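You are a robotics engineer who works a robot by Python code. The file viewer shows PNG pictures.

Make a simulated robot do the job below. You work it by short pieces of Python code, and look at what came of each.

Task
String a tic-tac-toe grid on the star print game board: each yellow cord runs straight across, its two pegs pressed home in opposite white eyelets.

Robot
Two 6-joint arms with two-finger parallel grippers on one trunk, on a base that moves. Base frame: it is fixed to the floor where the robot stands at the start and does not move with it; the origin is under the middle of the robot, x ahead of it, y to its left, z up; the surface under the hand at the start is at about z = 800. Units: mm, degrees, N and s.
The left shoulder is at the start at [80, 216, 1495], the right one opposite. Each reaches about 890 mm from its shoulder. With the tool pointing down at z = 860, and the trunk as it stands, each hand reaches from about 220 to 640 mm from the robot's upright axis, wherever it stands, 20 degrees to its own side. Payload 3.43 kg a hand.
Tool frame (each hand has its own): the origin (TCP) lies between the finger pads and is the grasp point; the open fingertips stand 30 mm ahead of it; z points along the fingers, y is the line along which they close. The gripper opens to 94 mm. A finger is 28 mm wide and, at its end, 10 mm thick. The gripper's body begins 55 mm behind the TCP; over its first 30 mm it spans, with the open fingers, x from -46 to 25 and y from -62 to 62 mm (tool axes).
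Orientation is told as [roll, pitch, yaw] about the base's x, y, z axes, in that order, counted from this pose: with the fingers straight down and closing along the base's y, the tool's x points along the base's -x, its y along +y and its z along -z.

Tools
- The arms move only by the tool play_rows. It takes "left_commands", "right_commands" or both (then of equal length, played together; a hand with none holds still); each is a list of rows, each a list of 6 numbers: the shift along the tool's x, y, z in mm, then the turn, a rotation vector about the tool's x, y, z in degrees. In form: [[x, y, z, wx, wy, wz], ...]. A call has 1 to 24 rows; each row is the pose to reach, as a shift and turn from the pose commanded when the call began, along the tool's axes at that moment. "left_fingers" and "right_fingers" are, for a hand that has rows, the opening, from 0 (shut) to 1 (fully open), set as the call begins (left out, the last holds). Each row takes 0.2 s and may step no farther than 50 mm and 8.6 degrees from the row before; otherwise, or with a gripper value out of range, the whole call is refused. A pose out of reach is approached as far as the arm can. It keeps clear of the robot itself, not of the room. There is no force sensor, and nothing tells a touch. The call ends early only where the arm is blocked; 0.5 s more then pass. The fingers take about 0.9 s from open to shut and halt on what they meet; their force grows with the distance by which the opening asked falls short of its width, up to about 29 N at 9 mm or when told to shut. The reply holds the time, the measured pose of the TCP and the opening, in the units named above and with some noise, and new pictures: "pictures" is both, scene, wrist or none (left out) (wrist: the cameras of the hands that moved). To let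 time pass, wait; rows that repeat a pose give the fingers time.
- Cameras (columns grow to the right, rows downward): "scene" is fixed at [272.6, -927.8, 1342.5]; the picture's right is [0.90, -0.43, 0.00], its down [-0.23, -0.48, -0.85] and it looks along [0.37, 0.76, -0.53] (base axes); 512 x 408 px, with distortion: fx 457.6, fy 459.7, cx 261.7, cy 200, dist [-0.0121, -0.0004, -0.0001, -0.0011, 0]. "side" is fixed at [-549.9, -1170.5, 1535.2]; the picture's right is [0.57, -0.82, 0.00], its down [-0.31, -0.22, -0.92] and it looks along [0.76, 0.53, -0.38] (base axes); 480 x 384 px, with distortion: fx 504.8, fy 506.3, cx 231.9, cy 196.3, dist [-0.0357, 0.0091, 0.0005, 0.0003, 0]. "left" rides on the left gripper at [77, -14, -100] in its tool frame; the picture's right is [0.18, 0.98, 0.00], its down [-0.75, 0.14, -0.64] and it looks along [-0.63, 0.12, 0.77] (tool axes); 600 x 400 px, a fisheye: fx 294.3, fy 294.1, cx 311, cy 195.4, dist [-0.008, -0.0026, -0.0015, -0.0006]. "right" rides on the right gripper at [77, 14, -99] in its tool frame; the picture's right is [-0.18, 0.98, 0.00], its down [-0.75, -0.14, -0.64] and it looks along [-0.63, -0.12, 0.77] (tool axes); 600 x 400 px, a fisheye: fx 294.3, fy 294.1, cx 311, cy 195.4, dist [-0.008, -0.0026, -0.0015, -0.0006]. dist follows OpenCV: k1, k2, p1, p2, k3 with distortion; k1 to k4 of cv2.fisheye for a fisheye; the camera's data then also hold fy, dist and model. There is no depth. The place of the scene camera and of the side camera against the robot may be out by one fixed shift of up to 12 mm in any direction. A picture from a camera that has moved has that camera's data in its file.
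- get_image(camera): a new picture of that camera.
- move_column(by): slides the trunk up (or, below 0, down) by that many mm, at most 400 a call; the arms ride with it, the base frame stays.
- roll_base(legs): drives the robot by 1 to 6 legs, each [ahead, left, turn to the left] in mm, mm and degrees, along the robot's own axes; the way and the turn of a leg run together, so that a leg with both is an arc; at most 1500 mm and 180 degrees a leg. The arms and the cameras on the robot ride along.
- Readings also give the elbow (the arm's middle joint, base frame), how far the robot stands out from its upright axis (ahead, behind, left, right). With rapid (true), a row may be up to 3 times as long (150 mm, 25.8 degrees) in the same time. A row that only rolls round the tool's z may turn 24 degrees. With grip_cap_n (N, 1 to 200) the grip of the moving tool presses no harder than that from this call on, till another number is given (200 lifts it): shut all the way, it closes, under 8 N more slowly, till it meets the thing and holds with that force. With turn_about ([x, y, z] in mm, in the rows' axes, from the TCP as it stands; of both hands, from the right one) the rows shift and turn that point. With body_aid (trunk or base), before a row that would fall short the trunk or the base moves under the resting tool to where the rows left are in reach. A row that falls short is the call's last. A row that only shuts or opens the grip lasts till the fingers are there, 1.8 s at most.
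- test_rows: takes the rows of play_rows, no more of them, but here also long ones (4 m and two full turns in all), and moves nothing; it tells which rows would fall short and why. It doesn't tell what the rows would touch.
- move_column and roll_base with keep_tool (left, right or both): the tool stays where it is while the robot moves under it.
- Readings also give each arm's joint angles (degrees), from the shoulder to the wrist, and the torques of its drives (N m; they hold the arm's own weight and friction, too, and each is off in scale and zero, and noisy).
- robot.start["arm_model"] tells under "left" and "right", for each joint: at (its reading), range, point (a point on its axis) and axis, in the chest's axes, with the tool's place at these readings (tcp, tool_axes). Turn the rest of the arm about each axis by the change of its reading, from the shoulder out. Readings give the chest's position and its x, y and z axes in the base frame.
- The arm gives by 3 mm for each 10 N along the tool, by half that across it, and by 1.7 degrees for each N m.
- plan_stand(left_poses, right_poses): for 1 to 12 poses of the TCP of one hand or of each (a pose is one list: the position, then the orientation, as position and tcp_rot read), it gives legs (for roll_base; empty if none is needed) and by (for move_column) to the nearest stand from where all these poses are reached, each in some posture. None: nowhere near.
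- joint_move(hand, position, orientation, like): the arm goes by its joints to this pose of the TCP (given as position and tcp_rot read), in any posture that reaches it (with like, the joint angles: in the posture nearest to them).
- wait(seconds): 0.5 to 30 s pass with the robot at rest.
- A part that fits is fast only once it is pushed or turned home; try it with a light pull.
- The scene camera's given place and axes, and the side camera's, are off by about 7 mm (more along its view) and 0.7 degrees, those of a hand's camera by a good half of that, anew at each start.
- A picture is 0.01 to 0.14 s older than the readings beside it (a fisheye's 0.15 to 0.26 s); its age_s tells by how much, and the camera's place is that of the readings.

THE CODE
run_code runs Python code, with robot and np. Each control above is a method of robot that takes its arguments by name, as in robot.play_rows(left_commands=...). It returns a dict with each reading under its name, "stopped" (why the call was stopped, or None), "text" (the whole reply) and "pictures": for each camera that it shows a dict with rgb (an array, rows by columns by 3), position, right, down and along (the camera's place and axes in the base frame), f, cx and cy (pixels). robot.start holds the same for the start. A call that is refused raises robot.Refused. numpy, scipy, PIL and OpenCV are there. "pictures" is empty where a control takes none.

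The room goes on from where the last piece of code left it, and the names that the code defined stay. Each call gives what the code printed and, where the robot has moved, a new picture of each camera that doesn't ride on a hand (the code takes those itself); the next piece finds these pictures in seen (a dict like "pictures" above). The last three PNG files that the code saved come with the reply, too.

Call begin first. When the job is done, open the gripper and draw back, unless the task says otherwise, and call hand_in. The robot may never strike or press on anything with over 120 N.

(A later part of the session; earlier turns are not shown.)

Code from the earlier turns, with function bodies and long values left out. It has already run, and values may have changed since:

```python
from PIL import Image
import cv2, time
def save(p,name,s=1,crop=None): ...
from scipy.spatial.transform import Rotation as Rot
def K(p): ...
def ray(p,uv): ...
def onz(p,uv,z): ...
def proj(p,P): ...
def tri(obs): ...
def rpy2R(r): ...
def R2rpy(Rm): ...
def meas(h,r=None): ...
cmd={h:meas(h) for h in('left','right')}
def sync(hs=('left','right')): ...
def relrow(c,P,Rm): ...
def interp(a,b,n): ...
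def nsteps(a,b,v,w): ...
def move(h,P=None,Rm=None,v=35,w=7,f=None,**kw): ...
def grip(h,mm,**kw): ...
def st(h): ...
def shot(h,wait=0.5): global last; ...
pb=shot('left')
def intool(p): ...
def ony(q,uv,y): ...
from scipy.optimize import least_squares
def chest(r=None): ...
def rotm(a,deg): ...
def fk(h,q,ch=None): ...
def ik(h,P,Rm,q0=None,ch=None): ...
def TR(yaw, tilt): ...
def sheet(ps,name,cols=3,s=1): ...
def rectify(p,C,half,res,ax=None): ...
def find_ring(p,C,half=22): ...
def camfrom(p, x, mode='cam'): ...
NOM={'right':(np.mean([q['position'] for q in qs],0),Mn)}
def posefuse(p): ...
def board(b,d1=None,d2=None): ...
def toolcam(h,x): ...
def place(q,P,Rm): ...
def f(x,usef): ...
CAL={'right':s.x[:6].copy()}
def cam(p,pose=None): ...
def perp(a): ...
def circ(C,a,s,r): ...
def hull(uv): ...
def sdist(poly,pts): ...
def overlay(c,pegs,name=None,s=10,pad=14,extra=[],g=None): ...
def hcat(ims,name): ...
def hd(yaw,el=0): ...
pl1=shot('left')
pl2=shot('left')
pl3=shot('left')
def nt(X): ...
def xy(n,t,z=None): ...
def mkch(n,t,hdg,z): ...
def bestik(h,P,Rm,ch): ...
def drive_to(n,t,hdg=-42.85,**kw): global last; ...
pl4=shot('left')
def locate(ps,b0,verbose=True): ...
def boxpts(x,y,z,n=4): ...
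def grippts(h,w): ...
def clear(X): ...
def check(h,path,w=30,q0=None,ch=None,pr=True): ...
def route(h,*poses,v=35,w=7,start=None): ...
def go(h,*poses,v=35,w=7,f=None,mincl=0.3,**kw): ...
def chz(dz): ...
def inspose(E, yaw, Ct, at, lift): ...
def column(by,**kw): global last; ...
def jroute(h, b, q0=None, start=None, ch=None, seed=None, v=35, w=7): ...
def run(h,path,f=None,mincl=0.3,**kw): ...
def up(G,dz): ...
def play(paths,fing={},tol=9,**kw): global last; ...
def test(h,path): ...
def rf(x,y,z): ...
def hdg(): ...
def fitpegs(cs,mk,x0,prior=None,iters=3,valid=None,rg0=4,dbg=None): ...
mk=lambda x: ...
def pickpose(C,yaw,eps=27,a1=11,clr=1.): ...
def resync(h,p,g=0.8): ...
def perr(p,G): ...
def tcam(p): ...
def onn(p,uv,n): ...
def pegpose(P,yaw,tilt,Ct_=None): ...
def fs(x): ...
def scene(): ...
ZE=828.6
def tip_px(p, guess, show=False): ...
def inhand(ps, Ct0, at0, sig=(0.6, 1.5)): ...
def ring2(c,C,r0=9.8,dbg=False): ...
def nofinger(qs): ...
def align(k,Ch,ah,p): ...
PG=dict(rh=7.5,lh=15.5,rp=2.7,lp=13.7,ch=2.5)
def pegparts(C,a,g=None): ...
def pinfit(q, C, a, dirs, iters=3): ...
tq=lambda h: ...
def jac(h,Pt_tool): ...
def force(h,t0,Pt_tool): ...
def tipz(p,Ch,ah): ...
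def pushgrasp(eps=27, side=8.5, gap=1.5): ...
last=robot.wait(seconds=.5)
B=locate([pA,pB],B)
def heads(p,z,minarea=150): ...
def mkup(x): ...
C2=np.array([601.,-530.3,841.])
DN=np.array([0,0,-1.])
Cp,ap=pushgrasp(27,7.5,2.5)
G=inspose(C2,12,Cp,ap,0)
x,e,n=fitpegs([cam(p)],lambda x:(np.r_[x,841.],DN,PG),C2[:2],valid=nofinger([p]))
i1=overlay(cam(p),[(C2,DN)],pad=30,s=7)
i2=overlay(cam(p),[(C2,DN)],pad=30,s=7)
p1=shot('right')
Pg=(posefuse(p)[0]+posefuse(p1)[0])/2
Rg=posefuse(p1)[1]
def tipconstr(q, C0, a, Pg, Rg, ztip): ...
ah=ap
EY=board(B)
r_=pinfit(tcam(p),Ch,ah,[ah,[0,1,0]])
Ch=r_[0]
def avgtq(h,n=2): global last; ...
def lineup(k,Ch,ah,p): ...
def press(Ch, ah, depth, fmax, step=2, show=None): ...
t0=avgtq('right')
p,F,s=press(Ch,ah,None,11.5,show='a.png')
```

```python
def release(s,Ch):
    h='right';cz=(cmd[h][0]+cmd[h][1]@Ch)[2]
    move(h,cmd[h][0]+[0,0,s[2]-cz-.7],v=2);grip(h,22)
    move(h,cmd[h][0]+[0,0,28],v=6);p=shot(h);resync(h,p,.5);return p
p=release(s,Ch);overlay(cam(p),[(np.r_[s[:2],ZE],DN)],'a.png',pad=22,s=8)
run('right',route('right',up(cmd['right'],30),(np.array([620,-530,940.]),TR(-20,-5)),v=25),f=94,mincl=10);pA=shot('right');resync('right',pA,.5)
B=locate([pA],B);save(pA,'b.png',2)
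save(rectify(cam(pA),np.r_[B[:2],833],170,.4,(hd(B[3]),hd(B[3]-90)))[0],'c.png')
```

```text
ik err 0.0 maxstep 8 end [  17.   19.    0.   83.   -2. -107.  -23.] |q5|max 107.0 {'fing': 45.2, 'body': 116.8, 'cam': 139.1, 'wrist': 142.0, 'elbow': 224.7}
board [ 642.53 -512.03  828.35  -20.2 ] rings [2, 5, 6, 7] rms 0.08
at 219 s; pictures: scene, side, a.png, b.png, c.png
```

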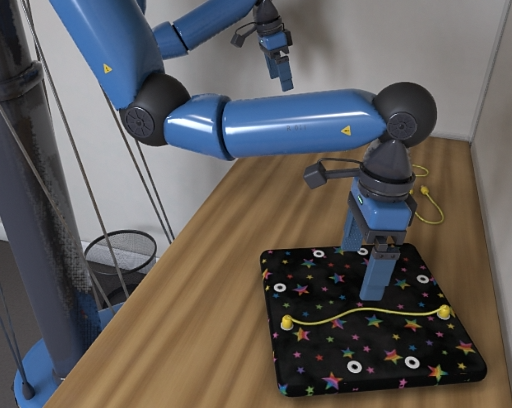

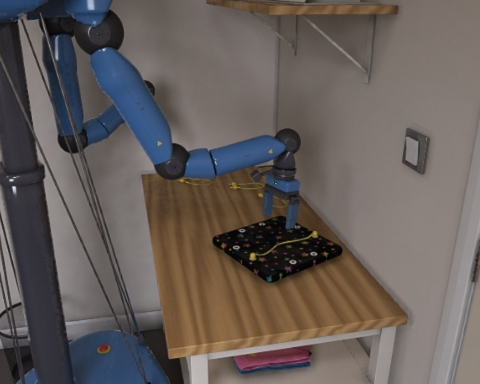

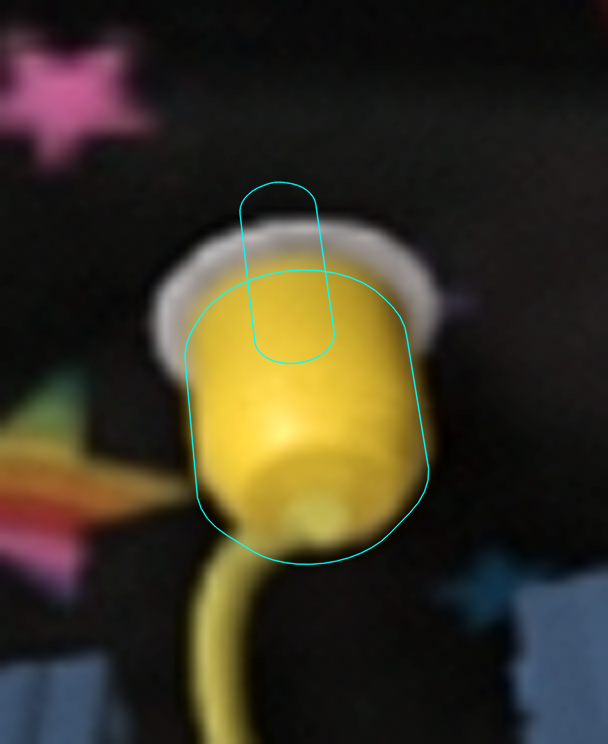

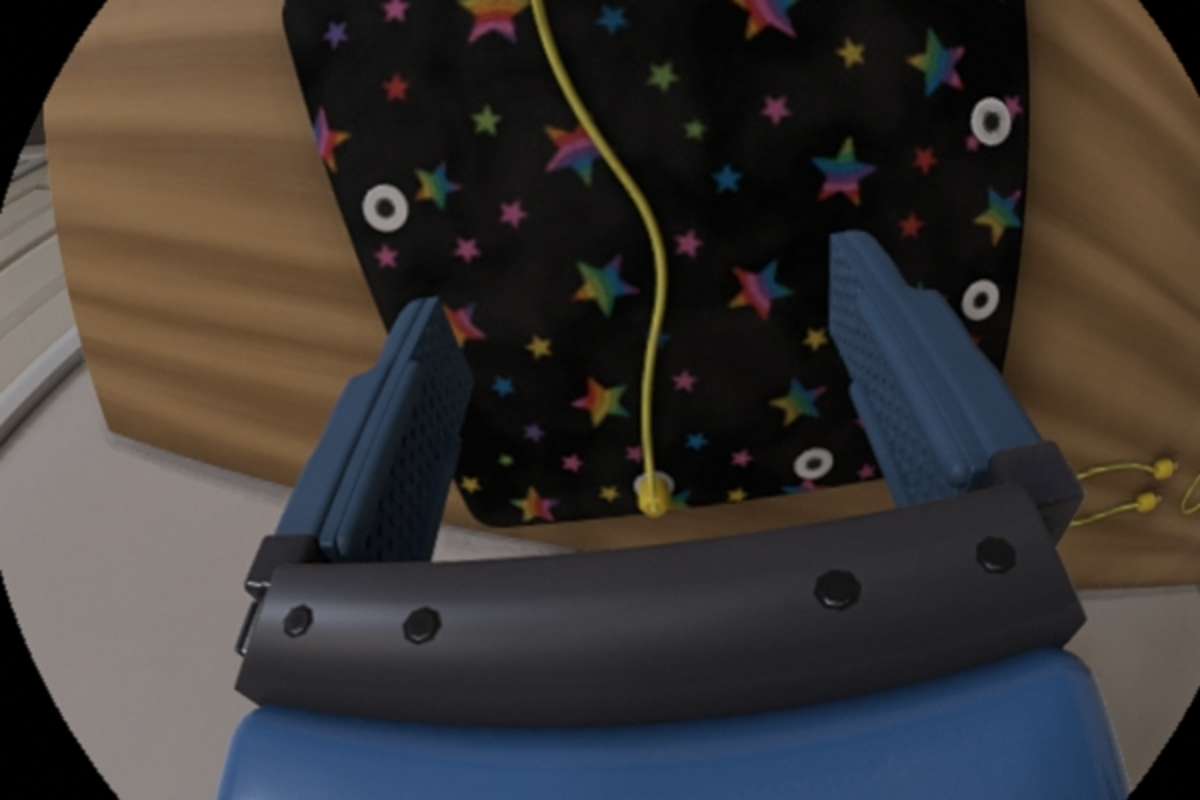

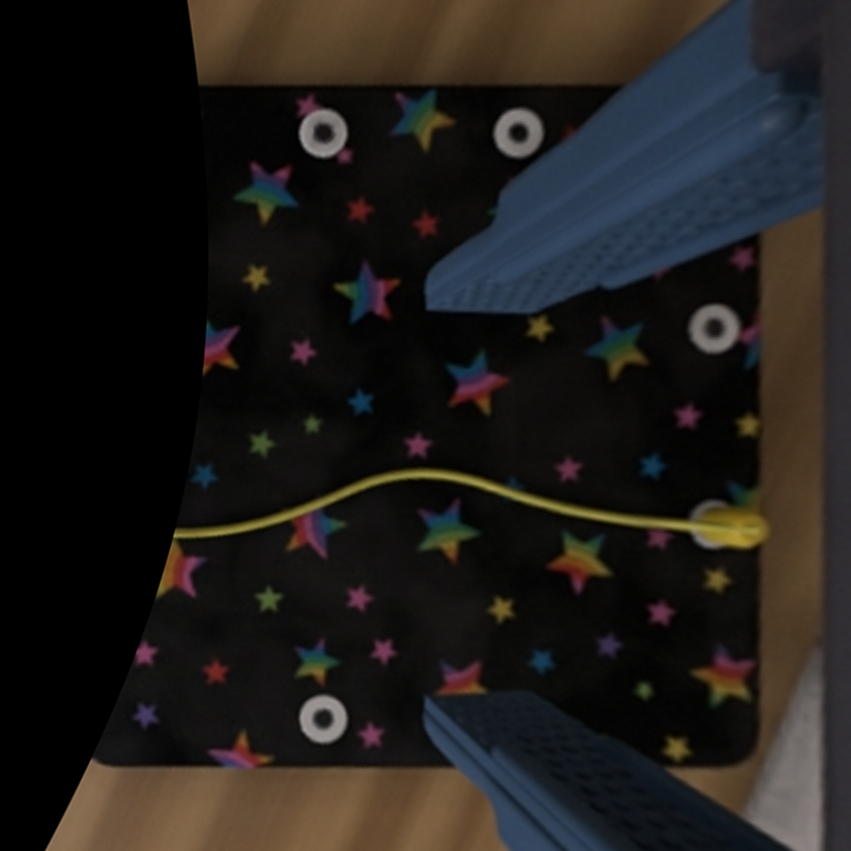

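```python
run('right',route('right',(rf(400,-380,1010),TR(hdg()-15,15))),mincl=30)
drive_to(225,195,-40);drive_to(250,195,-52);last=robot.wait(seconds=1.5);sync();st('left');st('right')
print(nt(meas('left')[0]),nt(meas('right')[0]),last['chest position'])
V=[([690,-400,925],TR(-60,10)),([700,-410,905],TR(-110,15)),([660,-370,905],TR(-150,0)),([680,-400,935],TR(-100,-8)),([700,-390,900],TR(-20,5)),([690,-400,920],TR(30,0)),([680,-380,900],TR(70,-5)),([660,-400,900],TR(-70,30))]
for P,Rm in V: print(*ik('left',np.array(P,float),Rm))
```

```text
ik err 0.0 maxstep 10 end [  29.   -3.    0.  124.    4. -106.  -13.] |q5|max 109.0 {'fing': 95.3, 'body': 166.3, 'cam': 211.9, 'wrist': 175.4, 'elbow': 224.6}
base None [[224.71 196.32   0.  ]] -39.9
base None [[248.69 188.84   0.  ]] -52.1
left [ 814.  -169.1  995.7] [  0.1 -15.  -36.7] err [0. 0. 0.] [0. 0. 0.] w 94.1 q [  15.6   -5.5    0.   123.4    0.  -102.9   -0.4] t 225.9
right [ 257.6 -580.7 1010.8] [ -0.1 -15.1 -66.8] err [0. 0. 0.] [0. 0. 0.] w 93.8 q [  29.2   -3.1    0.   124.1    3.7 -106.3  -12.7] t 225.9
[[711.65 429.57 995.7 ]] [[ 583.7  -250.49 1010.8 ]] [310.3, -30.3, 1441.2]
[-18.81  12.6    0.    89.63  -1.85 -92.42  10.5 ] 0.013049418577739785
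[-12.8   13.86   0.    83.62  10.61 -86.87 -44.87] 0.013049418576407318
[-20.39  11.9    0.    87.55   0.   -99.46 -77.69] 0.013049418799463218
[ -20.77   22.17    0.     77.75   -3.82 -107.02  -28.19] 0.013049418537900995
[-18.1   15.28   0.    81.85  -3.84 -93.92  49.66] 0.01304941880082221
[-17.99  18.32   0.    81.2    0.   -99.54  99.92] 0.013049418799460508
[-16.81  12.23   0.    86.06   3.31 -94.54 139.1 ] 0.013049418576368354
[-22.51  -0.     0.    96.4   -2.42 -66.5    4.81] 0.013049418538746398
at 226 s; pictures: scene, side
```

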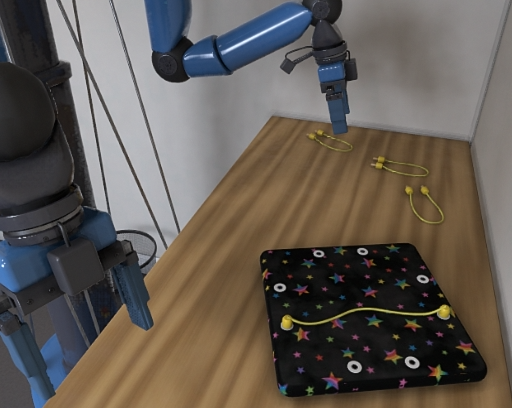

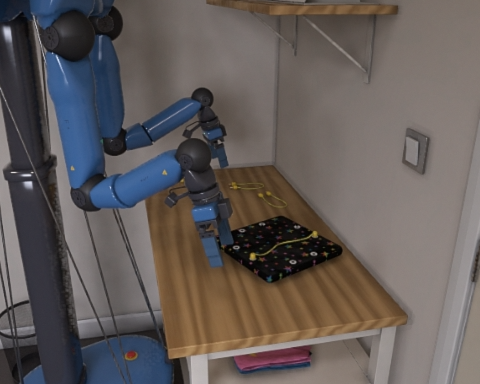

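```python
calL=[]
for P,Rm in [V[i] for i in(0,7,1,2,3,4,5,6)]:
    run('left',route('left',(P,Rm),v=40,w=8),mincl=25);calL.append(shot('left',.6))
run('left',route('left',([700,-330,940],TR(-20,5)),v=40,w=8),mincl=25)
qs=[intool(p) for p in calL+[pb,pl1,pl2,pl3,pl4]]
NOM['left']=(np.mean([q['position'] for q in qs],0),Rot.from_matrix(np.array([np.array([q['right'],q['down'],q['along']]).T for q in qs])).mean().as_matrix());print(NOM['left'][0])
CAL['left']=np.zeros(6);obs=[]
for i,p in enumerate(calL):
    p['fuse']=posefuse(p)
    for k in(0,2,3,5,6,7):
        o=find_ring(cam(p),board(B)[k],26)
        if o: obs.append((i,k,o[0]))
print(len(obs),[(i,k) for i,k,_ in obs])
fcL=np.array([[451,238],[449,322],[823.5,304],[789,383]])/2-.5;nv=len(calL)
def f(x,usef):
    q=toolcam('left',x[:6]);E=board(x[6:10]);d=x[10:].reshape(nv,6)
    cs=[place(q,p['fuse'][0]+d[i,:3],Rot.from_rotvec(np.radians(d[i,3:])).as_matrix()@p['fuse'][1]) for i,p in enumerate(calL)]
    r=[(proj(cs[i],E[k])[0]-uv)/0.15 for i,k,uv in obs]+[(d/[.5,.5,.5,.1,.1,.1]).ravel()]
    y=48.3;r.append((proj(q,[[14,-y,30],[-14,-y,30],[14,y,30],[-14,y,30]])-fcL).ravel()/usef)
    return np.concatenate(r)
for usef in(100,1.):
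    s=least_squares(f,np.r_[np.zeros(6),B,np.zeros(nv*6)],args=(usef,));cov=np.linalg.inv(s.jac.T@s.jac)
    print(s.x[:10],np.sqrt(np.diag(cov))[:10],toolcam('left',s.x[:6])['position'],np.sqrt(np.mean(s.fun[:2*len(obs)]**2)),s.fun[-8:]*usef)
CAL['left']=s.x[:6].copy();print(B)
```

```text
ik err 0.0 maxstep 7 end [-19.  13.   0.  90.  -2. -92.  10.] |q5|max 103.0 {'fing': 65.7, 'body': 147.5, 'cam': 169.3, 'wrist': 199.8, 'elbow': 223.6}
ik err 0.0 maxstep 9 end [-23.  -0.   0.  96.  -2. -67.   5.] |q5|max 93.0 {'fing': 39.7, 'body': 107.8, 'cam': 112.6, 'wrist': 159.5, 'elbow': 321.8}
ik err 0.0 maxstep 9 end [-13.  14.   0.  84.  11. -87. -45.] |q5|max 87.0 {'fing': 39.7, 'body': 109.9, 'cam': 122.2, 'wrist': 163.1, 'elbow': 223.4}
ik err 0.0 maxstep 6 end [ -20.   12.    0.   88.    0. -100.  -78.] |q5|max 100.0 {'fing': 44.6, 'body': 126.6, 'cam': 162.4, 'wrist': 178.8, 'elbow': 228.8}
ik err 0.0 maxstep 7 end [ -21.   22.    0.   78.   -4. -107.  -28.] |q5|max 107.0 {'fing': 51.2, 'body': 135.6, 'cam': 182.4, 'wrist': 186.5, 'elbow': 231.5}
ik err 0.0 maxstep 7 end [-18.  15.   0.  82.  -4. -94.  50.] |q5|max 107.0 {'fing': 41.5, 'body': 125.3, 'cam': 149.2, 'wrist': 176.9, 'elbow': 235.9}
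ik err 0.0 maxstep 7 end [ -18.   18.    0.   81.    0. -100.  100.] |q5|max 100.0 {'fing': 44.8, 'body': 128.4, 'cam': 153.2, 'wrist': 179.8, 'elbow': 237.3}
ik err 0.0 maxstep 7 end [-17.  12.   0.  86.   3. -95. 139.] |q5|max 99.0 {'fing': 42.0, 'body': 127.0, 'cam': 164.2, 'wrist': 176.9, 'elbow': 229.6}
ik err 0.0 maxstep 8 end [ -15.    7.    0.  100.   -4. -104.   46.] |q5|max 104.0 {'fing': 45.8, 'body': 130.7, 'cam': 166.7, 'wrist': 180.4, 'elbow': 222.6}
[ 77.3  -14.91 -99.12]
28 [(0, 0), (0, 2), (0, 5), (0, 6), (0, 7), (1, 0), (1, 2), (1, 6), (1, 7), (2, 2), (2, 6), (2, 7), (3, 0), (3, 5), (3, 6), (3, 7), (4, 0), (4, 6), (4, 7), (5, 3), (5, 6), (5, 7), (6, 5), (6, 6), (6, 7), (7, 0), (7, 6), (7, 7)]
[  -1.95   -2.59   -0.19   -0.05   -0.19   -0.02  640.79 -511.26  827.98  -20.46] [0.43 0.76 0.74 0.06 0.17 0.16 0.5  0.28 1.01 0.22] [ 79.   -17.21 -97.6 ] 0.43127473438293595 [-0.55 -0.21 -0.57  4.45  0.97 -1.66  0.45 -0.42]
[  -2.38   -2.25   -0.58   -0.06    0.01   -0.22  641.32 -511.39  828.5   -20.19] [0.39 0.32 0.38 0.06 0.15 0.13 0.44 0.25 0.45 0.19] [ 78.92 -17.63 -98.12] 0.43412169992869004 [-0.18 -1.07 -0.5   3.54  0.61 -1.83 -0.04 -0.75]
[ 642.53 -512.03  828.35  -20.2 ]
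at 247 s; pictures: scene, side
```

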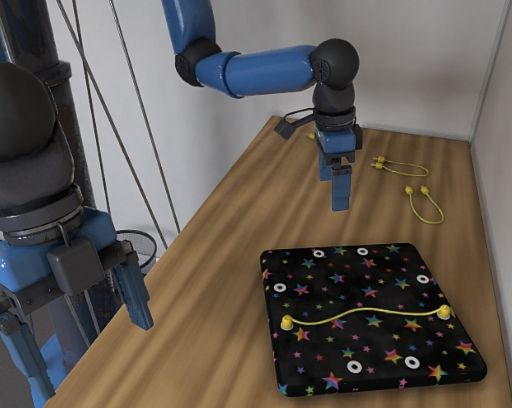

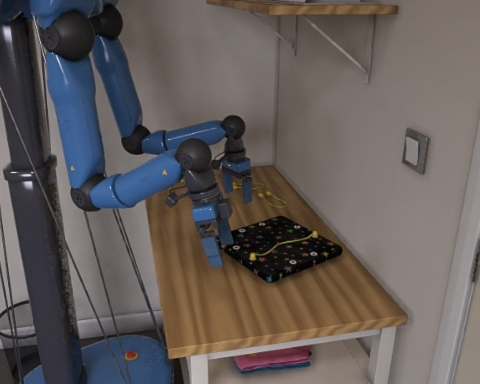

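```python
column(-30)
run('left',route('left',(xy(810,470,930),TR(-43,12)),v=40),mincl=25);pA=shot('left');resync('left',pA,.6);st('left')
run('left',route('left',(xy(690,610,930),TR(-43,0)),v=40),mincl=25);pB=shot('left');resync('left',pB,.5)
for p in(pA,pB): print([(X.round(1),nt(X)[0,:2].round(),a) for X,a in heads(p,807.5,80)])
save(pA,'a.png',2);save(pB,'b.png',2)
```

```text
chest [310.7, -30.2, 1413.0]
ik err 0.0 maxstep 8 end [ 20.  10.   0.  98.   2. -97. -11.] |q5|max 103.0 {'fing': 56.2, 'body': 137.6, 'cam': 171.2, 'wrist': 202.0, 'elbow': 192.9}
left [ 914.4 -207.8  930.8] [  0.4 -12.1 -43.3] err [ 0.36 -0.96 -0.16] [ 0.04 -0.19 -0.11] w 94.1 q [ 20.2  10.5   0.   98.5   2.  -97.1 -11. ] t 252.5
ik err 0.0 maxstep 5 end [  43.    8.    0.  103.   -0. -110.  -34.] |q5|max 110.0 {'fing': 98.7, 'body': 148.1, 'cam': 199.1, 'wrist': 152.3, 'elbow': 194.7}
[(array([ 982.9, -129.7,  807.5]), array([809., 573.]), np.int32(294)), (array([1008.8, -104.8,  807.5]), array([811., 609.]), np.int32(288)), (array([ 967.9, -257.1,  807.5]), array([884., 470.]), np.int32(288)), (array([1000.5, -271.9,  807.5]), array([918., 481.]), np.int32(240))]
[(array([921.8,  91.7, 807.5]), array([613., 694.]), np.int32(309)), (array([953.8, 103.1, 807.5]), array([629., 724.]), np.int32(365)), (array([ 983.7, -131. ,  807.5]), array([810., 573.]), np.int32(161)), (array([1009.7, -106.4,  807.5]), array([812., 609.]), np.int32(160))]
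at 255 s; pictures: scene, side, a.png, b.png
```

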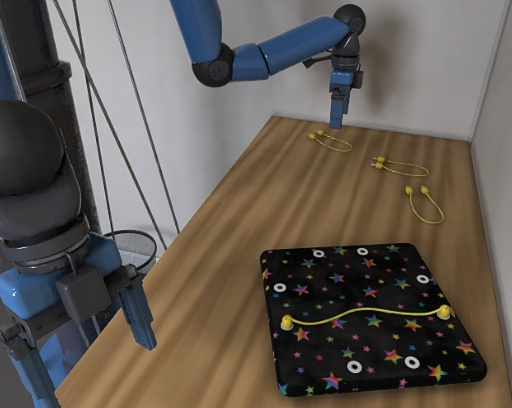

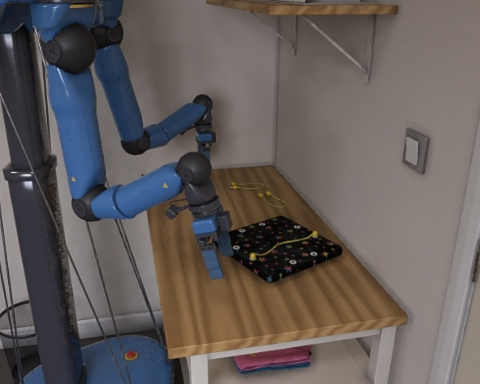

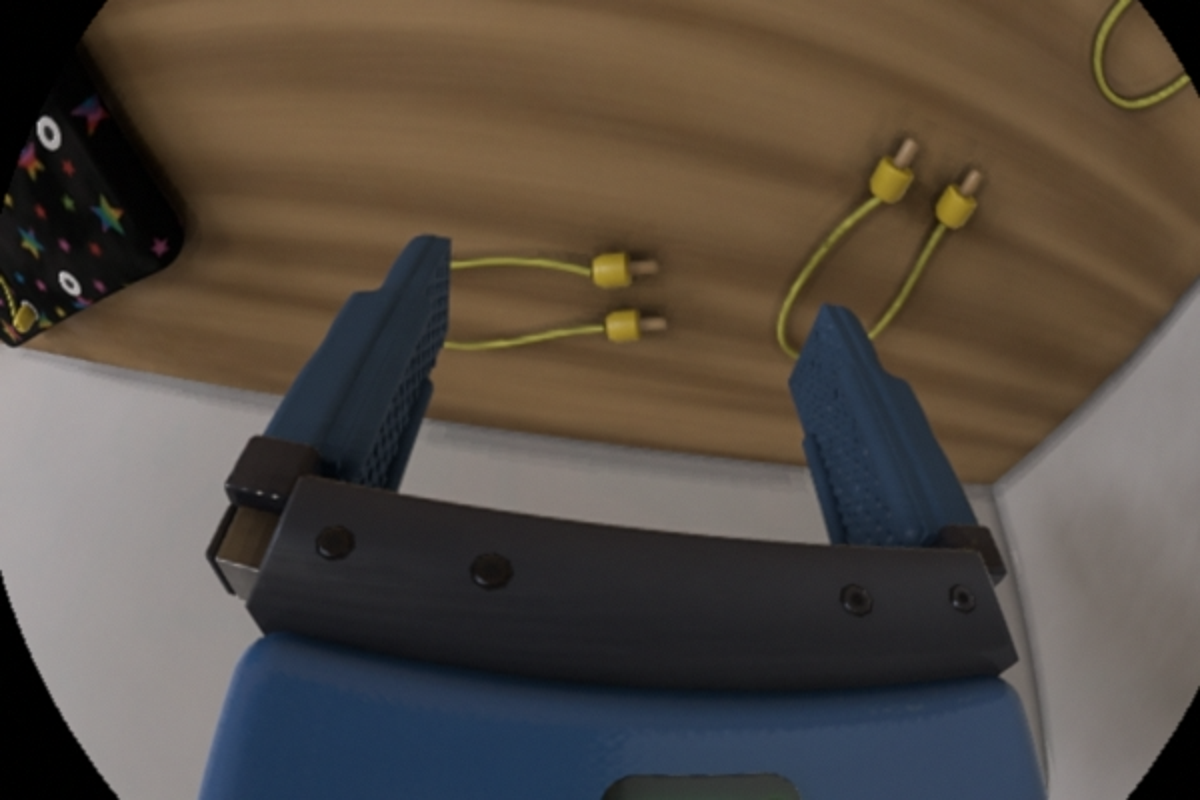

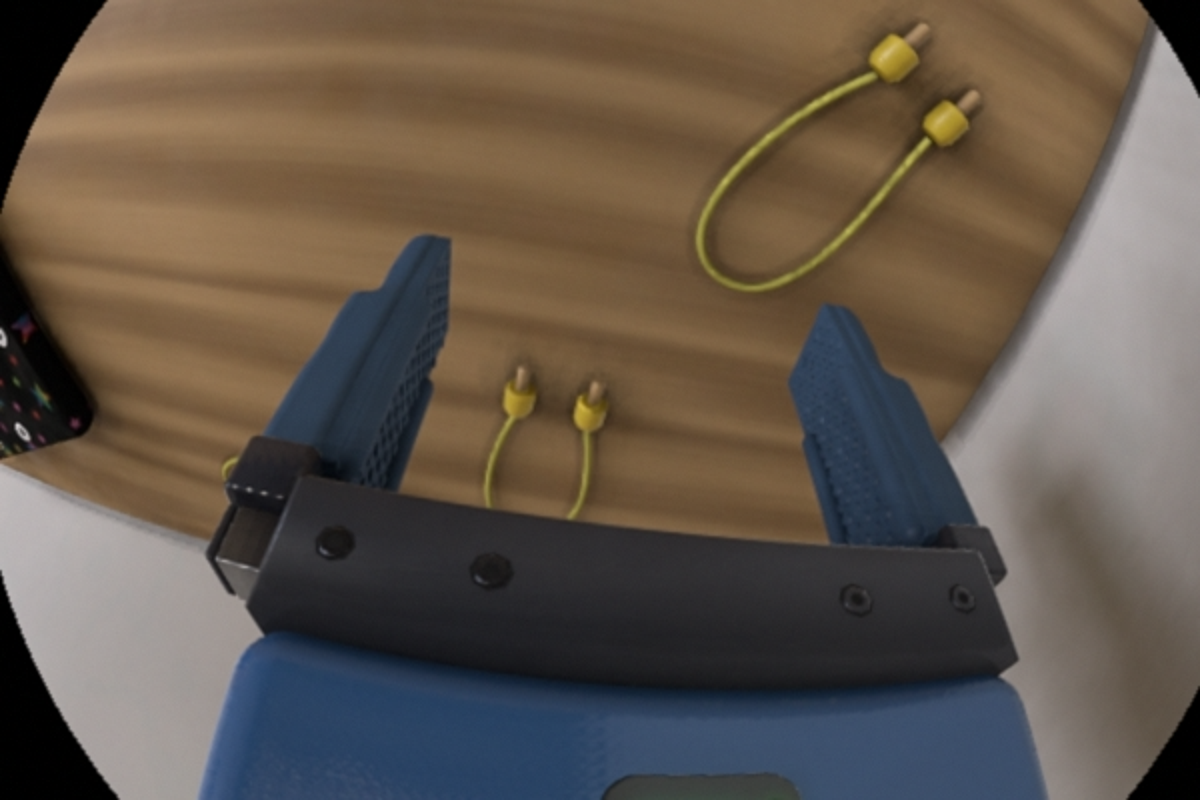

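```python
H='left'
def fitlying(ps,Ch0,yaw,z=807.5):
    cs=[cam(p) for p in ps];C0=np.array(Ch0[:2])+hd(yaw)[:2]*7.7
    x,e,n=fitpegs(cs,lambda x:(np.r_[x[:2],z],hd(x[2]),PG),np.r_[C0,yaw],valid=nofinger(ps),rg0=5,iters=4)
    print('lying',x,round(e,2),n);return np.r_[x[:2],z],x[2]
C,yw=fitlying([pA],[967.9,-257.1],60)
def toppose(C,yw,flip=False,clr=2.,ztab=800.):
    Rm=TR(yw+(180 if flip else 0),0);ctr=C-hd(yw)*7.5
    P=np.r_[ctr[:2],ztab+clr+30];return (P,Rm),Rm.T@(C-hd(yw)*PG['lh']-P)
G,anc=toppose(C,yw)
run(H,route(H,(xy(820,480,920),TR(10,5)),up(G,35),v=35),f=26,mincl=20);p=shot(H);resync(H,p,.6);st(H)
C,yw=fitlying([p],C-hd(yw)*7.7,yw);overlay(cam(p),[(C,hd(yw))],'a.png',pad=40,s=6)
```

```text
lying [ 971.25 -250.11   64.96] 0.72 74
ik err 0.0 maxstep 10 end [ 18.  30.   0.  58.  -0. -88.  99.] |q5|max 110.0 {'fing': 37.0, 'body': 76.0, 'cam': 78.2, 'wrist': 87.8, 'elbow': 195.3}
left [ 967.6 -257.3  867.3] [ 0.3 -0.2 64.6] err [ 0.34 -0.44  0.24] [ 0.14  0.11 -0.15] w 26.1 q [ 17.8  30.    0.   58.3  -0.2 -88.4  98.8] t 258.8
lying [ 971.24 -247.88   64.95] 0.9 100
at 259 s; pictures: scene, side, a.png
```

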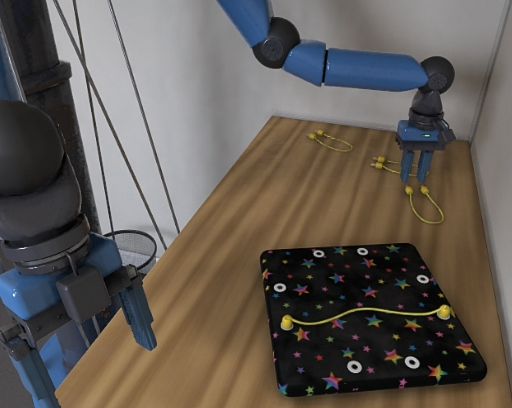

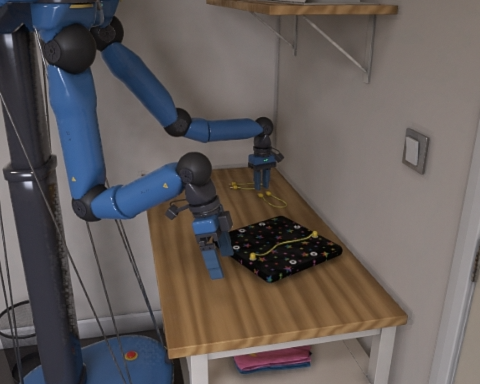

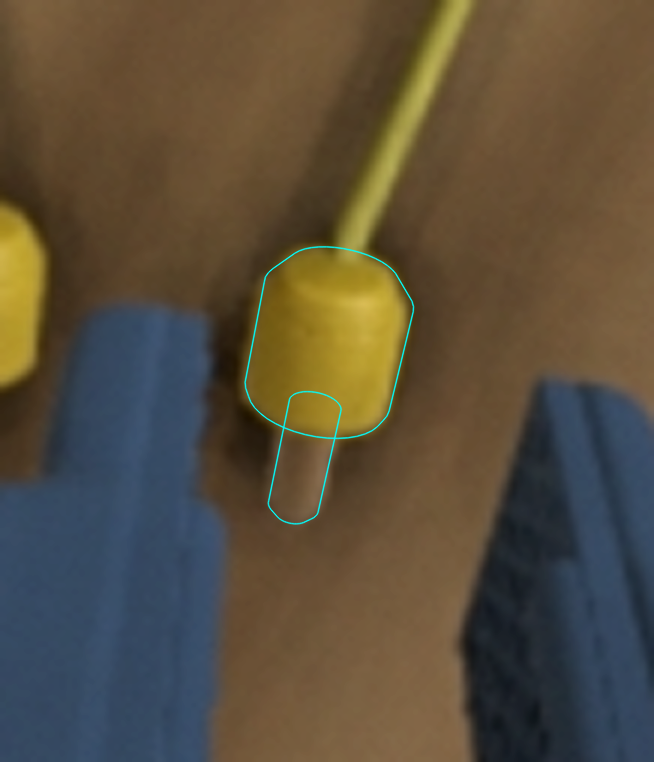

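```python
G,anc=toppose(C,yw)
move(H,*up(G,8),v=8);move(H,*G,v=3);grip(H,0);p=shot(H);print(last['left_width'],perr(p,G))
move(H,*up(G,40),v=8);p=shot(H);print(last['left_width']);overlay(tcam(p),[(anc+G[1].T@hd(yw)*PG['lh'],G[1].T@hd(yw))],'a.png',pad=40,s=5)
def apose(A,yaw,tilt,anc): Rm=TR(yaw,tilt);return (np.array(A,float)-Rm@anc,Rm)
for dz in(0,40,85):
  for n,t,tilt in[(700,400,45),(740,400,45),(740,400,60)]:
    print(dz,n,tilt,*ik(H,*apose(xy(n,t,1097),-43,tilt,anc),[0,0,0,100,0,-90,0],chz(dz)))
```

```text
13.2 [ 0.43 -0.89  0.6   0.1  -0.42  0.15]
13.2
0 700 45 [ 13.41 -10.57   0.   144.     4.02 -90.68  -3.27] 48.124662012376945
0 740 45 [ 12.    -6.32   0.   144.     2.33 -93.64  -2.06] 16.06497476675317
0 740 60 [ 12.69 -20.73   0.   144.     3.93 -62.19  -3.66] 15.110041686673691
40 700 45 [ 12.79 -19.29   0.   144.     3.07 -79.7   -3.28] 21.52170610833381
40 740 45 [ 11.85 -13.12   0.   142.57   2.07 -84.49  -2.27] 0.011280433657673153
40 740 60 [ 12.45 -24.29   0.   141.28   3.64 -57.09  -3.75] 0.01128043365769259
85 700 45 [ 12.46 -24.55   0.   141.68   2.62 -72.2   -3.3 ] 0.011280433657685796
85 740 45 [ 11.85 -17.26   0.   136.71   2.14 -74.5   -2.65] 0.01128043365771106
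85 740 60 [ 12.46 -26.63   0.   134.3    4.12 -47.8   -4.54] 0.011280433657708266
at 264 s; pictures: scene, side, a.png
```

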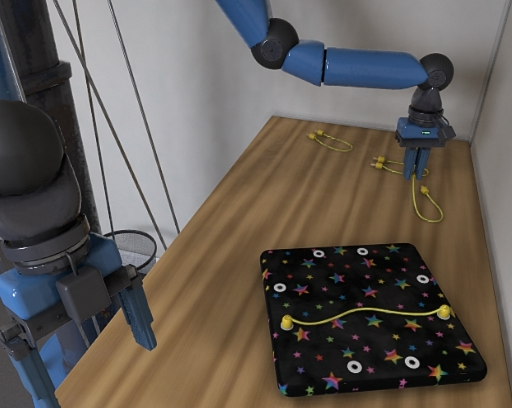

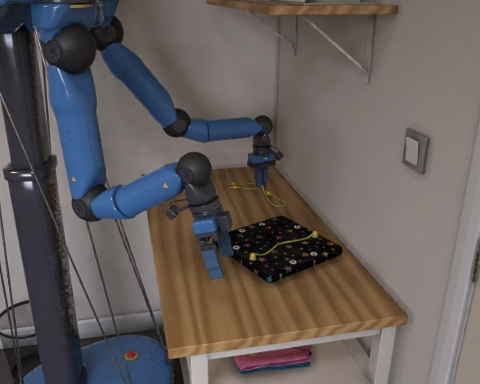

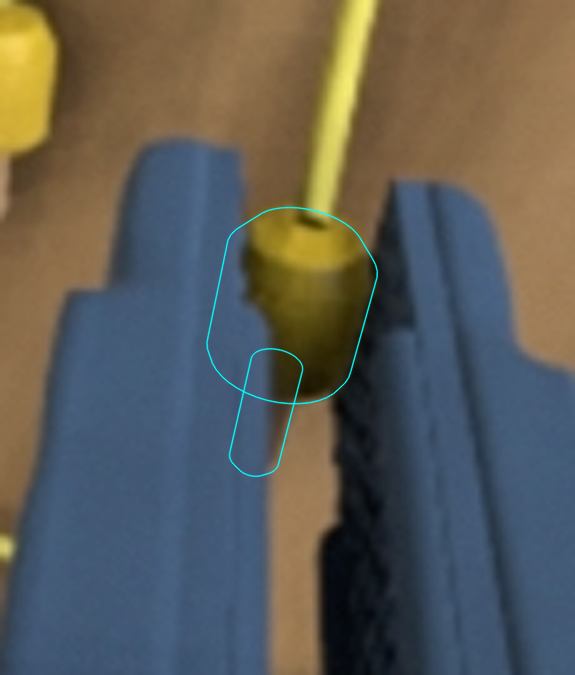

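```python
column(70)
A0=xy(735,400,1099)
path=route(H,apose(xy(850,450,1000),10,20,anc),apose(xy(800,430,1085),-30,42,anc),apose(A0,-43,45,anc),v=12,w=5)
run(H,path,mincl=25);last=robot.wait(seconds=5);st(H)
sc=scene();save(sc,'a.png',4,(260,0,440,270));print(proj(sc,[np.r_[A0[:2],800],A0]))
```

```text
chest [310.8, -31.4, 1482.2]
ik err 0.0 maxstep 5 end [ 12. -17.   0. 140.   2. -78.  -3.] |q5|max 97.0 {'fing': 117.8, 'body': 81.8, 'cam': 89.2, 'wrist': 93.8, 'elbow': 262.3}
left [ 801.2 -196.5 1123.2] [ -0.6 -45.2 -42.6] err [-1.02  2.14  1.22] [-0.45  0.14 -0.03] w 13.2 q [ 12.9 -16.9   0.  140.2   3.3 -78.3  -3.2] t 279.1
[[338.31 197.91]
 [354.05  63.56]]
at 279 s; pictures: scene, side, a.png
```

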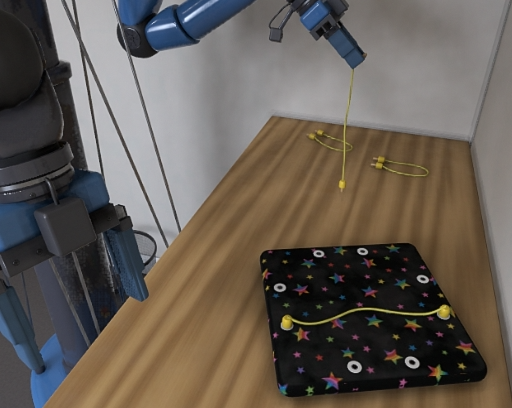

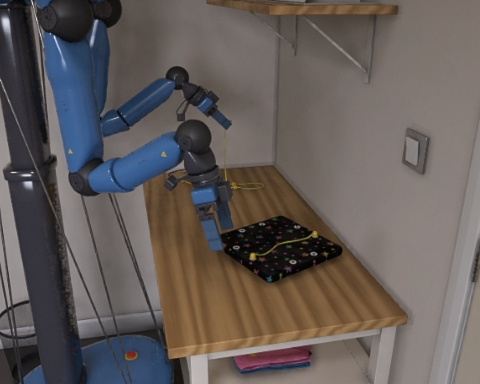

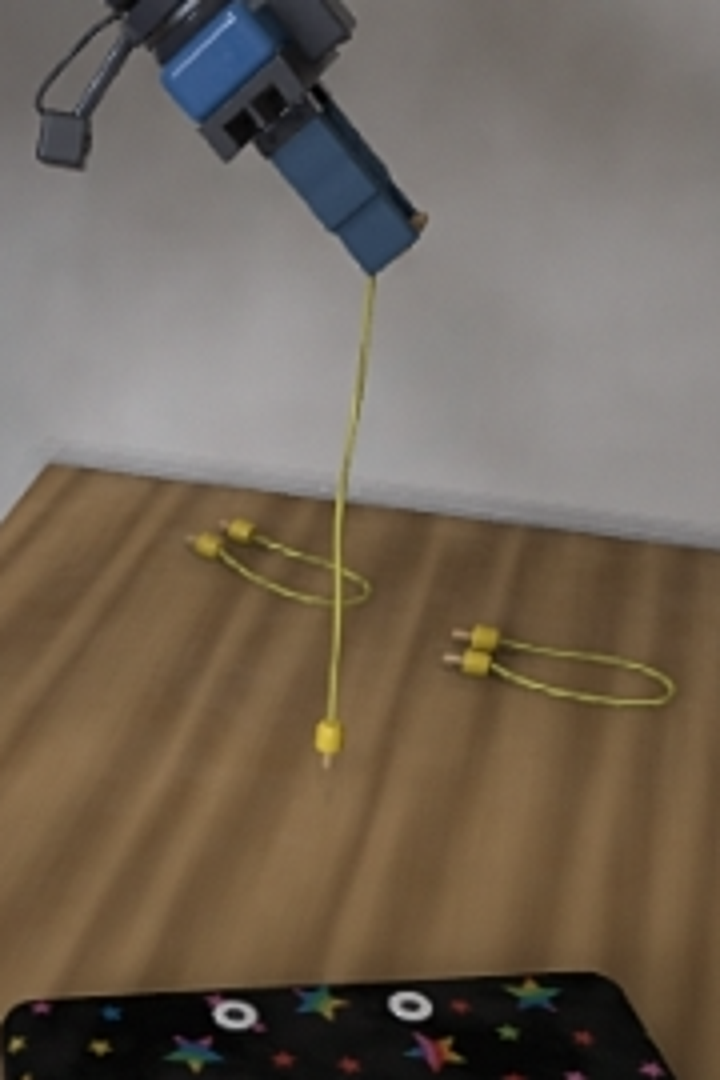

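```python
last=robot.wait(seconds=6)
ims=[]
def sview(P,half=45,s=5):
    sc=scene();u=proj(sc,P)[0].round().astype(int);x0=max(0,u[0]-half);y0=max(0,u[1]-half)
    return cv2.resize(sc['rgb'][y0:u[1]+half,x0:u[0]+half],None,fx=s,fy=s,interpolation=cv2.INTER_CUBIC)
base=np.r_[A0[:2],815];ims.append(sview(base,35))
def arc(A0,A1,s):
    # quarter ellipse from above the standing peg down to A1
    return np.r_[A0[:2]+(A1[:2]-A0[:2])*np.sin(s*np.pi/2),A1[2]+(A0[2]-A1[2])*np.cos(s*np.pi/2)]
move(H,*apose(A0-[0,0,20],-43,45,anc),v=2);ims.append(sview(base,35))
A1=xy(860,375,830);A0b=A0-[0,0,20]
def lerp(s): return A0b+np.r_[(A1-A0b)[:2]*min(1,s*1.5)**.9,(A1-A0b)[2]*s]
run(H,route(H,*[apose(lerp(s),-43,45*(1-s),anc) for s in(.15,.3,.45)],v=6,w=3));ims.append(sview(base,35))
hcat(ims,'a.png')
```

```text
ik err 0.0 maxstep 2 end [  8.   3.   0. 103.  -0. -82.   1.] |q5|max 82.0 {'fing': 159.4, 'body': 191.6, 'cam': 230.9, 'wrist': 228.4, 'elbow': 365.3}
at 294 s; pictures: scene, side, a.png
```

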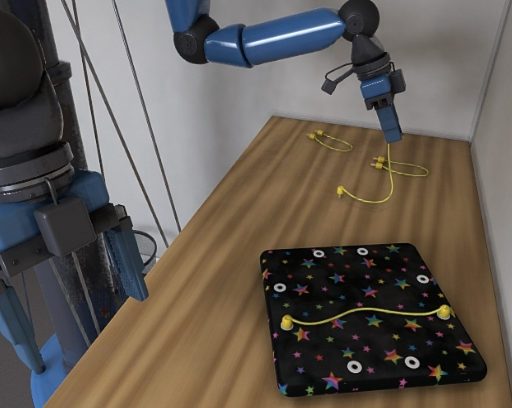

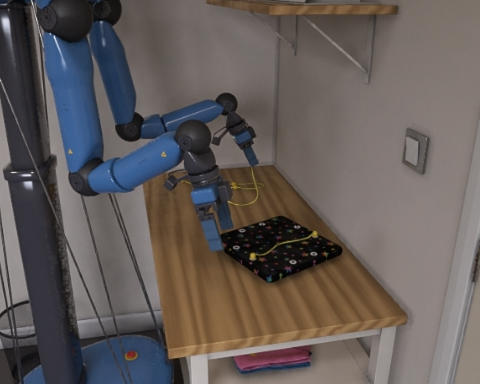

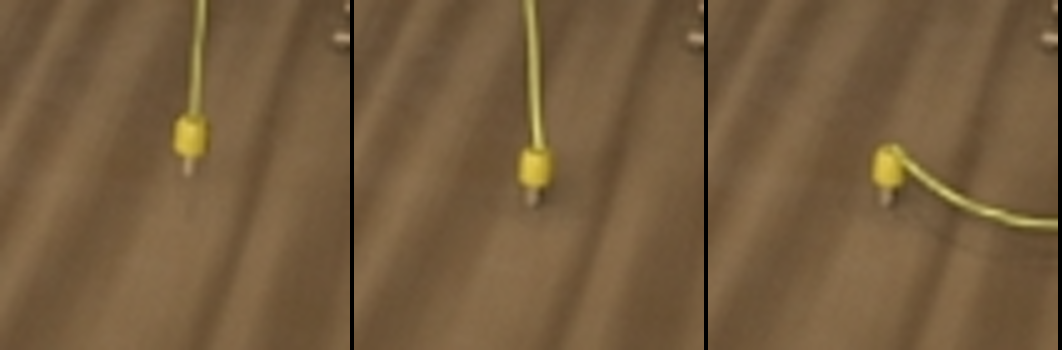

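```python
run(H,route(H,apose(xy(875,372,940),-43,18,anc),v=6,w=3))
column(-65,keep_tool='left')
Gd=(xy(905,368,833),TR(-43,0))
run(H,route(H,(xy(895,370,905),TR(-43,8)),up(Gd,8),v=6,w=3));p=shot(H);resync(H,p,.7)
move(H,*Gd,v=3);grip(H,26);move(H,*up(Gd,60),v=10)
S2=np.r_[A0[:2],800+PG['lp']]
run(H,route(H,(np.r_[S2[:2]+[0,0],915],TR(-110,10)),v=30),f=30,mincl=25);pA=shot(H);resync(H,pA,.5)
run(H,route(H,(np.r_[S2[:2]-hd(-43)[:2]*20,895],TR(-43,20)),v=30),mincl=25);pB=shot(H);resync(H,pB,.5)
print(heads(pA,821),heads(pB,821),S2);save(pA,'a.png',1.5);save(pB,'b.png',1.5)
```

```text
ik err 0.0 maxstep 2 end [  7.  15.   0.  85.  -1. -82.   2.] |q5|max 83.0 {'fing': 132.6, 'body': 128.3, 'cam': 218.0, 'wrist': 156.4, 'elbow': 262.0}
chest [309.7, -30.7, 1418.3]
ik err 0.0 maxstep 4 end [  7.  36.   0.  43.   0. -79.   2.] |q5|max 93.0 {'fing': 11.0, 'body': 75.1, 'cam': 125.4, 'wrist': 68.4, 'elbow': 219.5}
ik err 0.0 maxstep 8 end [  16.    2.    0.  105.   10. -104.  -71.] |q5|max 104.0 {'fing': 64.7, 'body': 86.5, 'cam': 178.3, 'wrist': 89.0, 'elbow': 201.9}
ik err 0.0 maxstep 8 end [ 11. -11.   0. 113.   1. -82.  -2.] |q5|max 104.0 {'fing': 62.0, 'body': 138.1, 'cam': 143.1, 'wrist': 190.3, 'elbow': 350.2}
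[(array([ 811.81, -205.17,  821.  ]), np.int32(422)), (array([ 917.84, -353.43,  821.  ]), np.int32(160))] [(array([ 810.42, -205.6 ,  821.  ]), np.int32(553))] [ 810.75 -206.6   813.7 ]
at 315 s; pictures: scene, side, a.png, b.png
```

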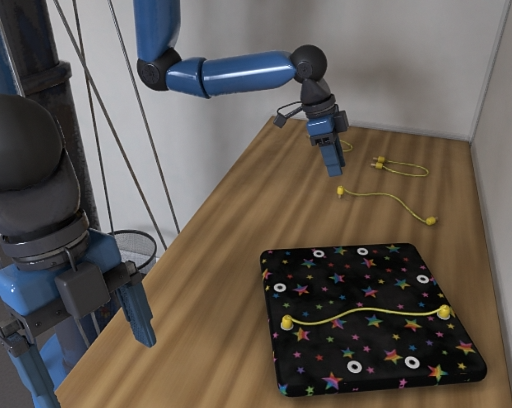

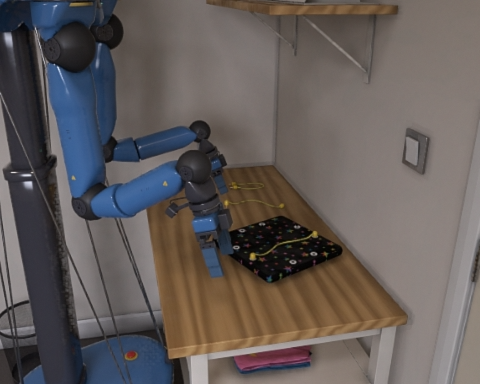

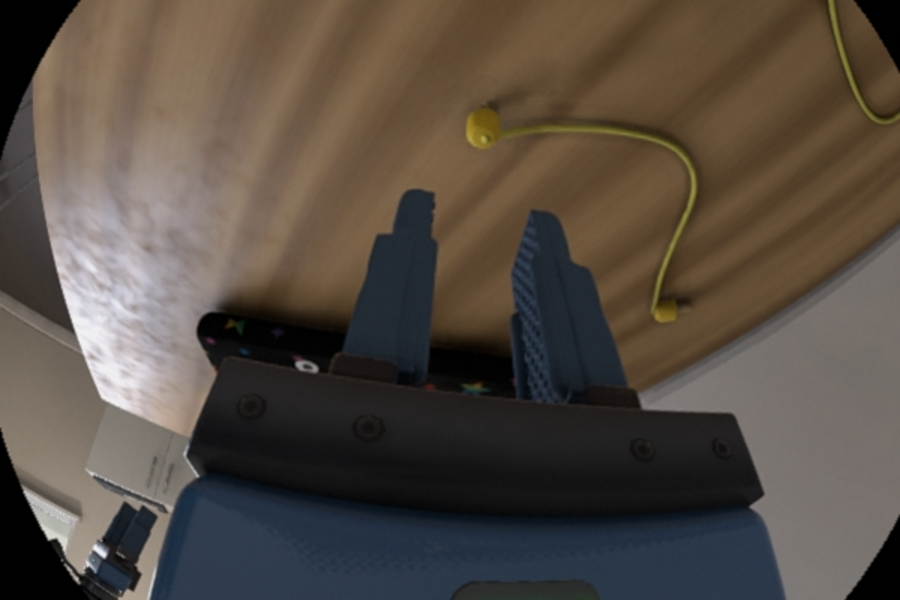

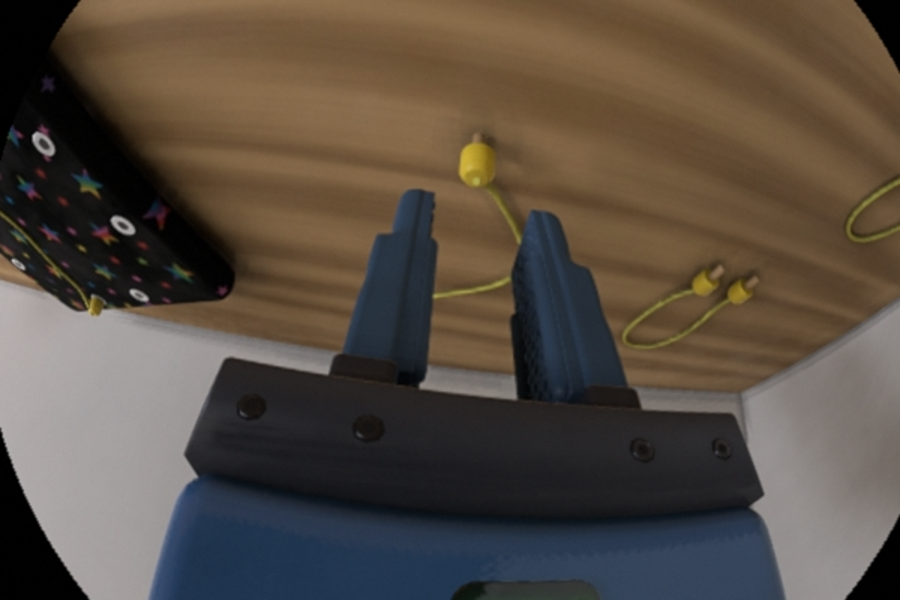

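```python
def fitstand(ps,xy0,ztip):
    cs=[cam(p) for p in ps]
    x,e,n=fitpegs(cs,lambda x:(np.r_[x,ztip+PG['lp']],DN,PG),xy0[:2],valid=nofinger(ps),rg0=5,iters=4);print('standing',x,round(e,2),n)
    return np.r_[x,ztip+PG['lp']]
def grabstanding(h,C,yaw,name='a.png',w=28):
    ztip=C[2]-PG['lp'];G=inspose(C,yaw,Cp,ap,0)
    run(h,route(h,up(G,28),v=15,w=5),f=w,mincl=10);p=shot(h);resync(h,p,.5)
    Cn=fitstand([p],C,ztip);i1=overlay(cam(p),[(Cn,DN)],pad=25,s=6)
    if np.linalg.norm(Cn-C)>4: raise RuntimeError('peg moved')
    C=(C+Cn)/2;G=inspose(C,yaw,Cp,ap,0)
    move(h,*G,v=5);p=shot(h);Cn=fitstand([p],C,ztip);i2=overlay(cam(p),[(Cn,DN)],pad=25,s=6)
    P,Rm=posefuse(p);off=Rm.T@(Cn-P)-Cp;print('offset in hand',off)
    if abs(off[1])>.5: move(h,cmd[h][0]+cmd[h][1]@[0,off[1],0],v=2)
    grip(h,0);p1=shot(h);print('width',last[h+'_width'])
    Pg=(P+posefuse(p1)[0])/2;Rg=posefuse(p1)[1]
    r=tipconstr(tcam(p1),Cp,ap,Pg,Rg,ztip);print(r);Ch=r[0]
    i3=overlay(tcam(p1),[(Ch,ap)],pad=25,s=6);hcat([i1,i2,i3],name);resync(h,p1,.4)
    move(h,cmd[h][0]+[0,0,15],v=6);return Ch,ap
S2=fitstand([pA,pB],[811,-205.4],800.)
Ch,ah=grabstanding(H,S2,-25)
```

```text
standing [ 811.74 -206.11] 0.75 144
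ik err 0.0 maxstep 7 end [  5. -12.   0. 110. -10. -72.  23.] |q5|max 82.0 {'fing': 44.2, 'body': 114.9, 'cam': 110.9, 'wrist': 166.0, 'elbow': 363.8}
standing [ 812.68 -206.22] 1.0 108
standing [ 812.   -207.35] 1.15 125
offset in hand [ 1.   -0.71 -1.33]
width 13.2
(array([ 7.34, -0.74, 35.06]), array([-0.73, -0.74]), np.float64(0.7104984167046217), np.float64(-0.5073050343666837), 67)
at 322 s; pictures: scene, side, a.png
```

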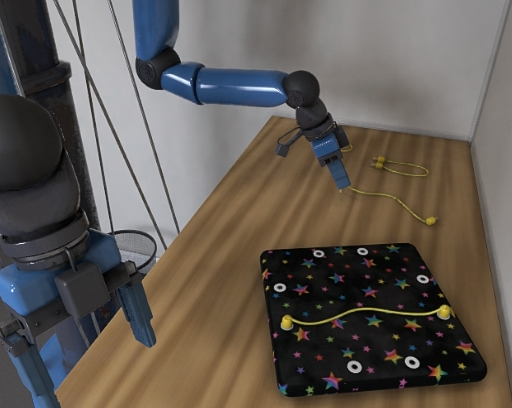

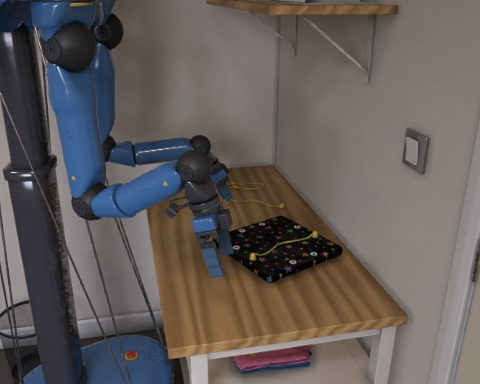

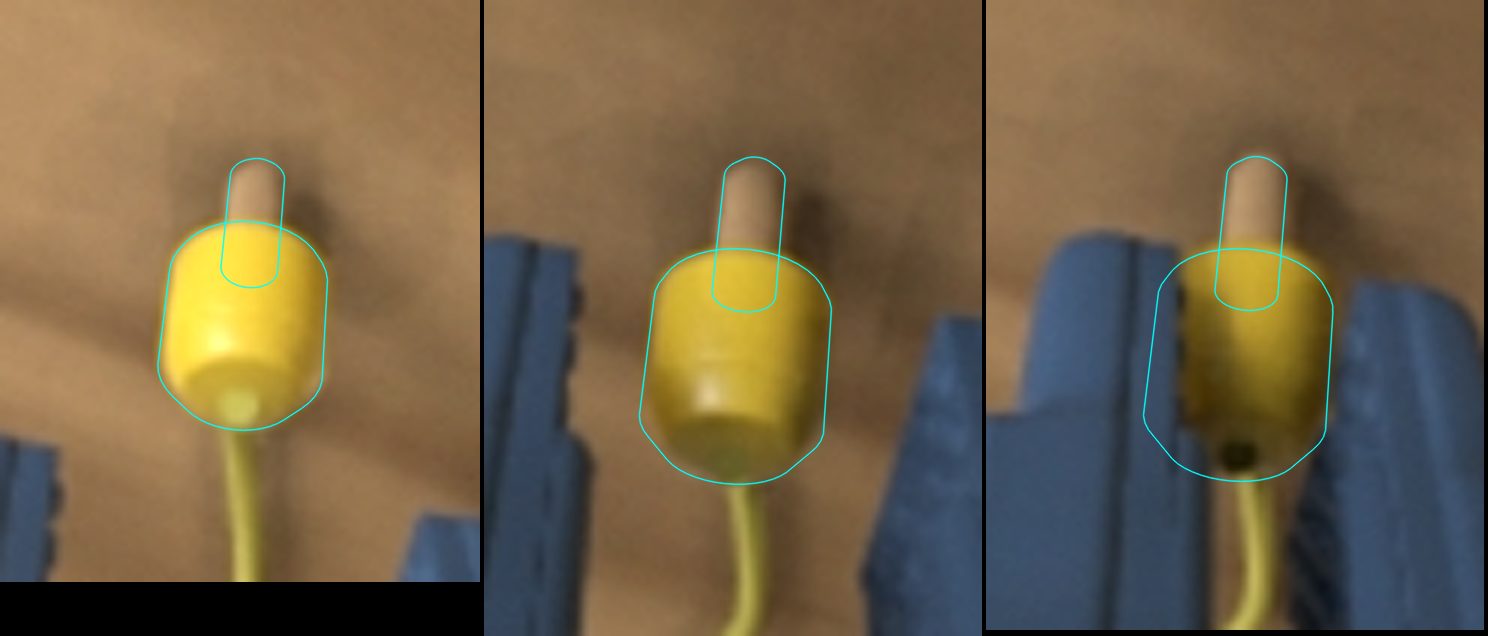

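```python
def hangover(h,Ch,ah,A_from,Q,zsurf,yaw,tilt=42):
    anc=Ch-ah*PG['lh'];zh=zsurf+284+14
    run(h,route(h,apose(np.r_[A_from[:2],zh-90],yaw,32,anc),apose(np.r_[A_from[:2],max(zh,1135)],yaw,tilt,anc),v=12,w=4),mincl=25)
    run(h,route(h,apose(np.r_[Q[:2],max(zh,1135)],yaw,tilt,anc),apose(np.r_[Q[:2],zh],yaw,tilt,anc),v=12,w=4),mincl=25)
    return anc,zh
column(70)
Q=EY[0]+(EY[5]-EY[0])*.3;print(Q)
anc,zh=hangover(H,Ch,ah,xy(790,385,0),Q,827.3,-50)
last=robot.wait(seconds=10);st(H)
Image.fromarray(sview(np.r_[Q[:2],840],60,5)).save('a.png');print(proj(scene(),np.r_[Q[:2],827.3])-proj(scene(),np.r_[Q[:2],840]))
```

```text
chest [311.2, -30.4, 1486.2]
[ 610.99 -457.85  828.6 ]
ik err 0.0 maxstep 3 end [ 12.  -3.   0. 135.   7. -90.  -8.] |q5|max 90.0 {'fing': 111.0, 'body': 181.1, 'cam': 176.6, 'wrist': 232.3, 'elbow': 363.0}
ik err 0.0 maxstep 2 end [-40.  11.   0. 115. -27. -92.  33.] |q5|max 94.0 {'fing': 222.8, 'body': 250.1, 'cam': 315.5, 'wrist': 311.1, 'elbow': 342.8}
left [ 601.5 -448.1 1140.3] [  0.5 -41.7 -50.3] err [-1.06 -1.44 -1.  ] [ 0.47 -0.09  0.03] w 13.1 q [-40.7  10.9   0.  115.1 -27.1 -92.6  33.1] t 346.8
[[-0.66  5.9 ]]
at 347 s; pictures: scene, side, a.png
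```

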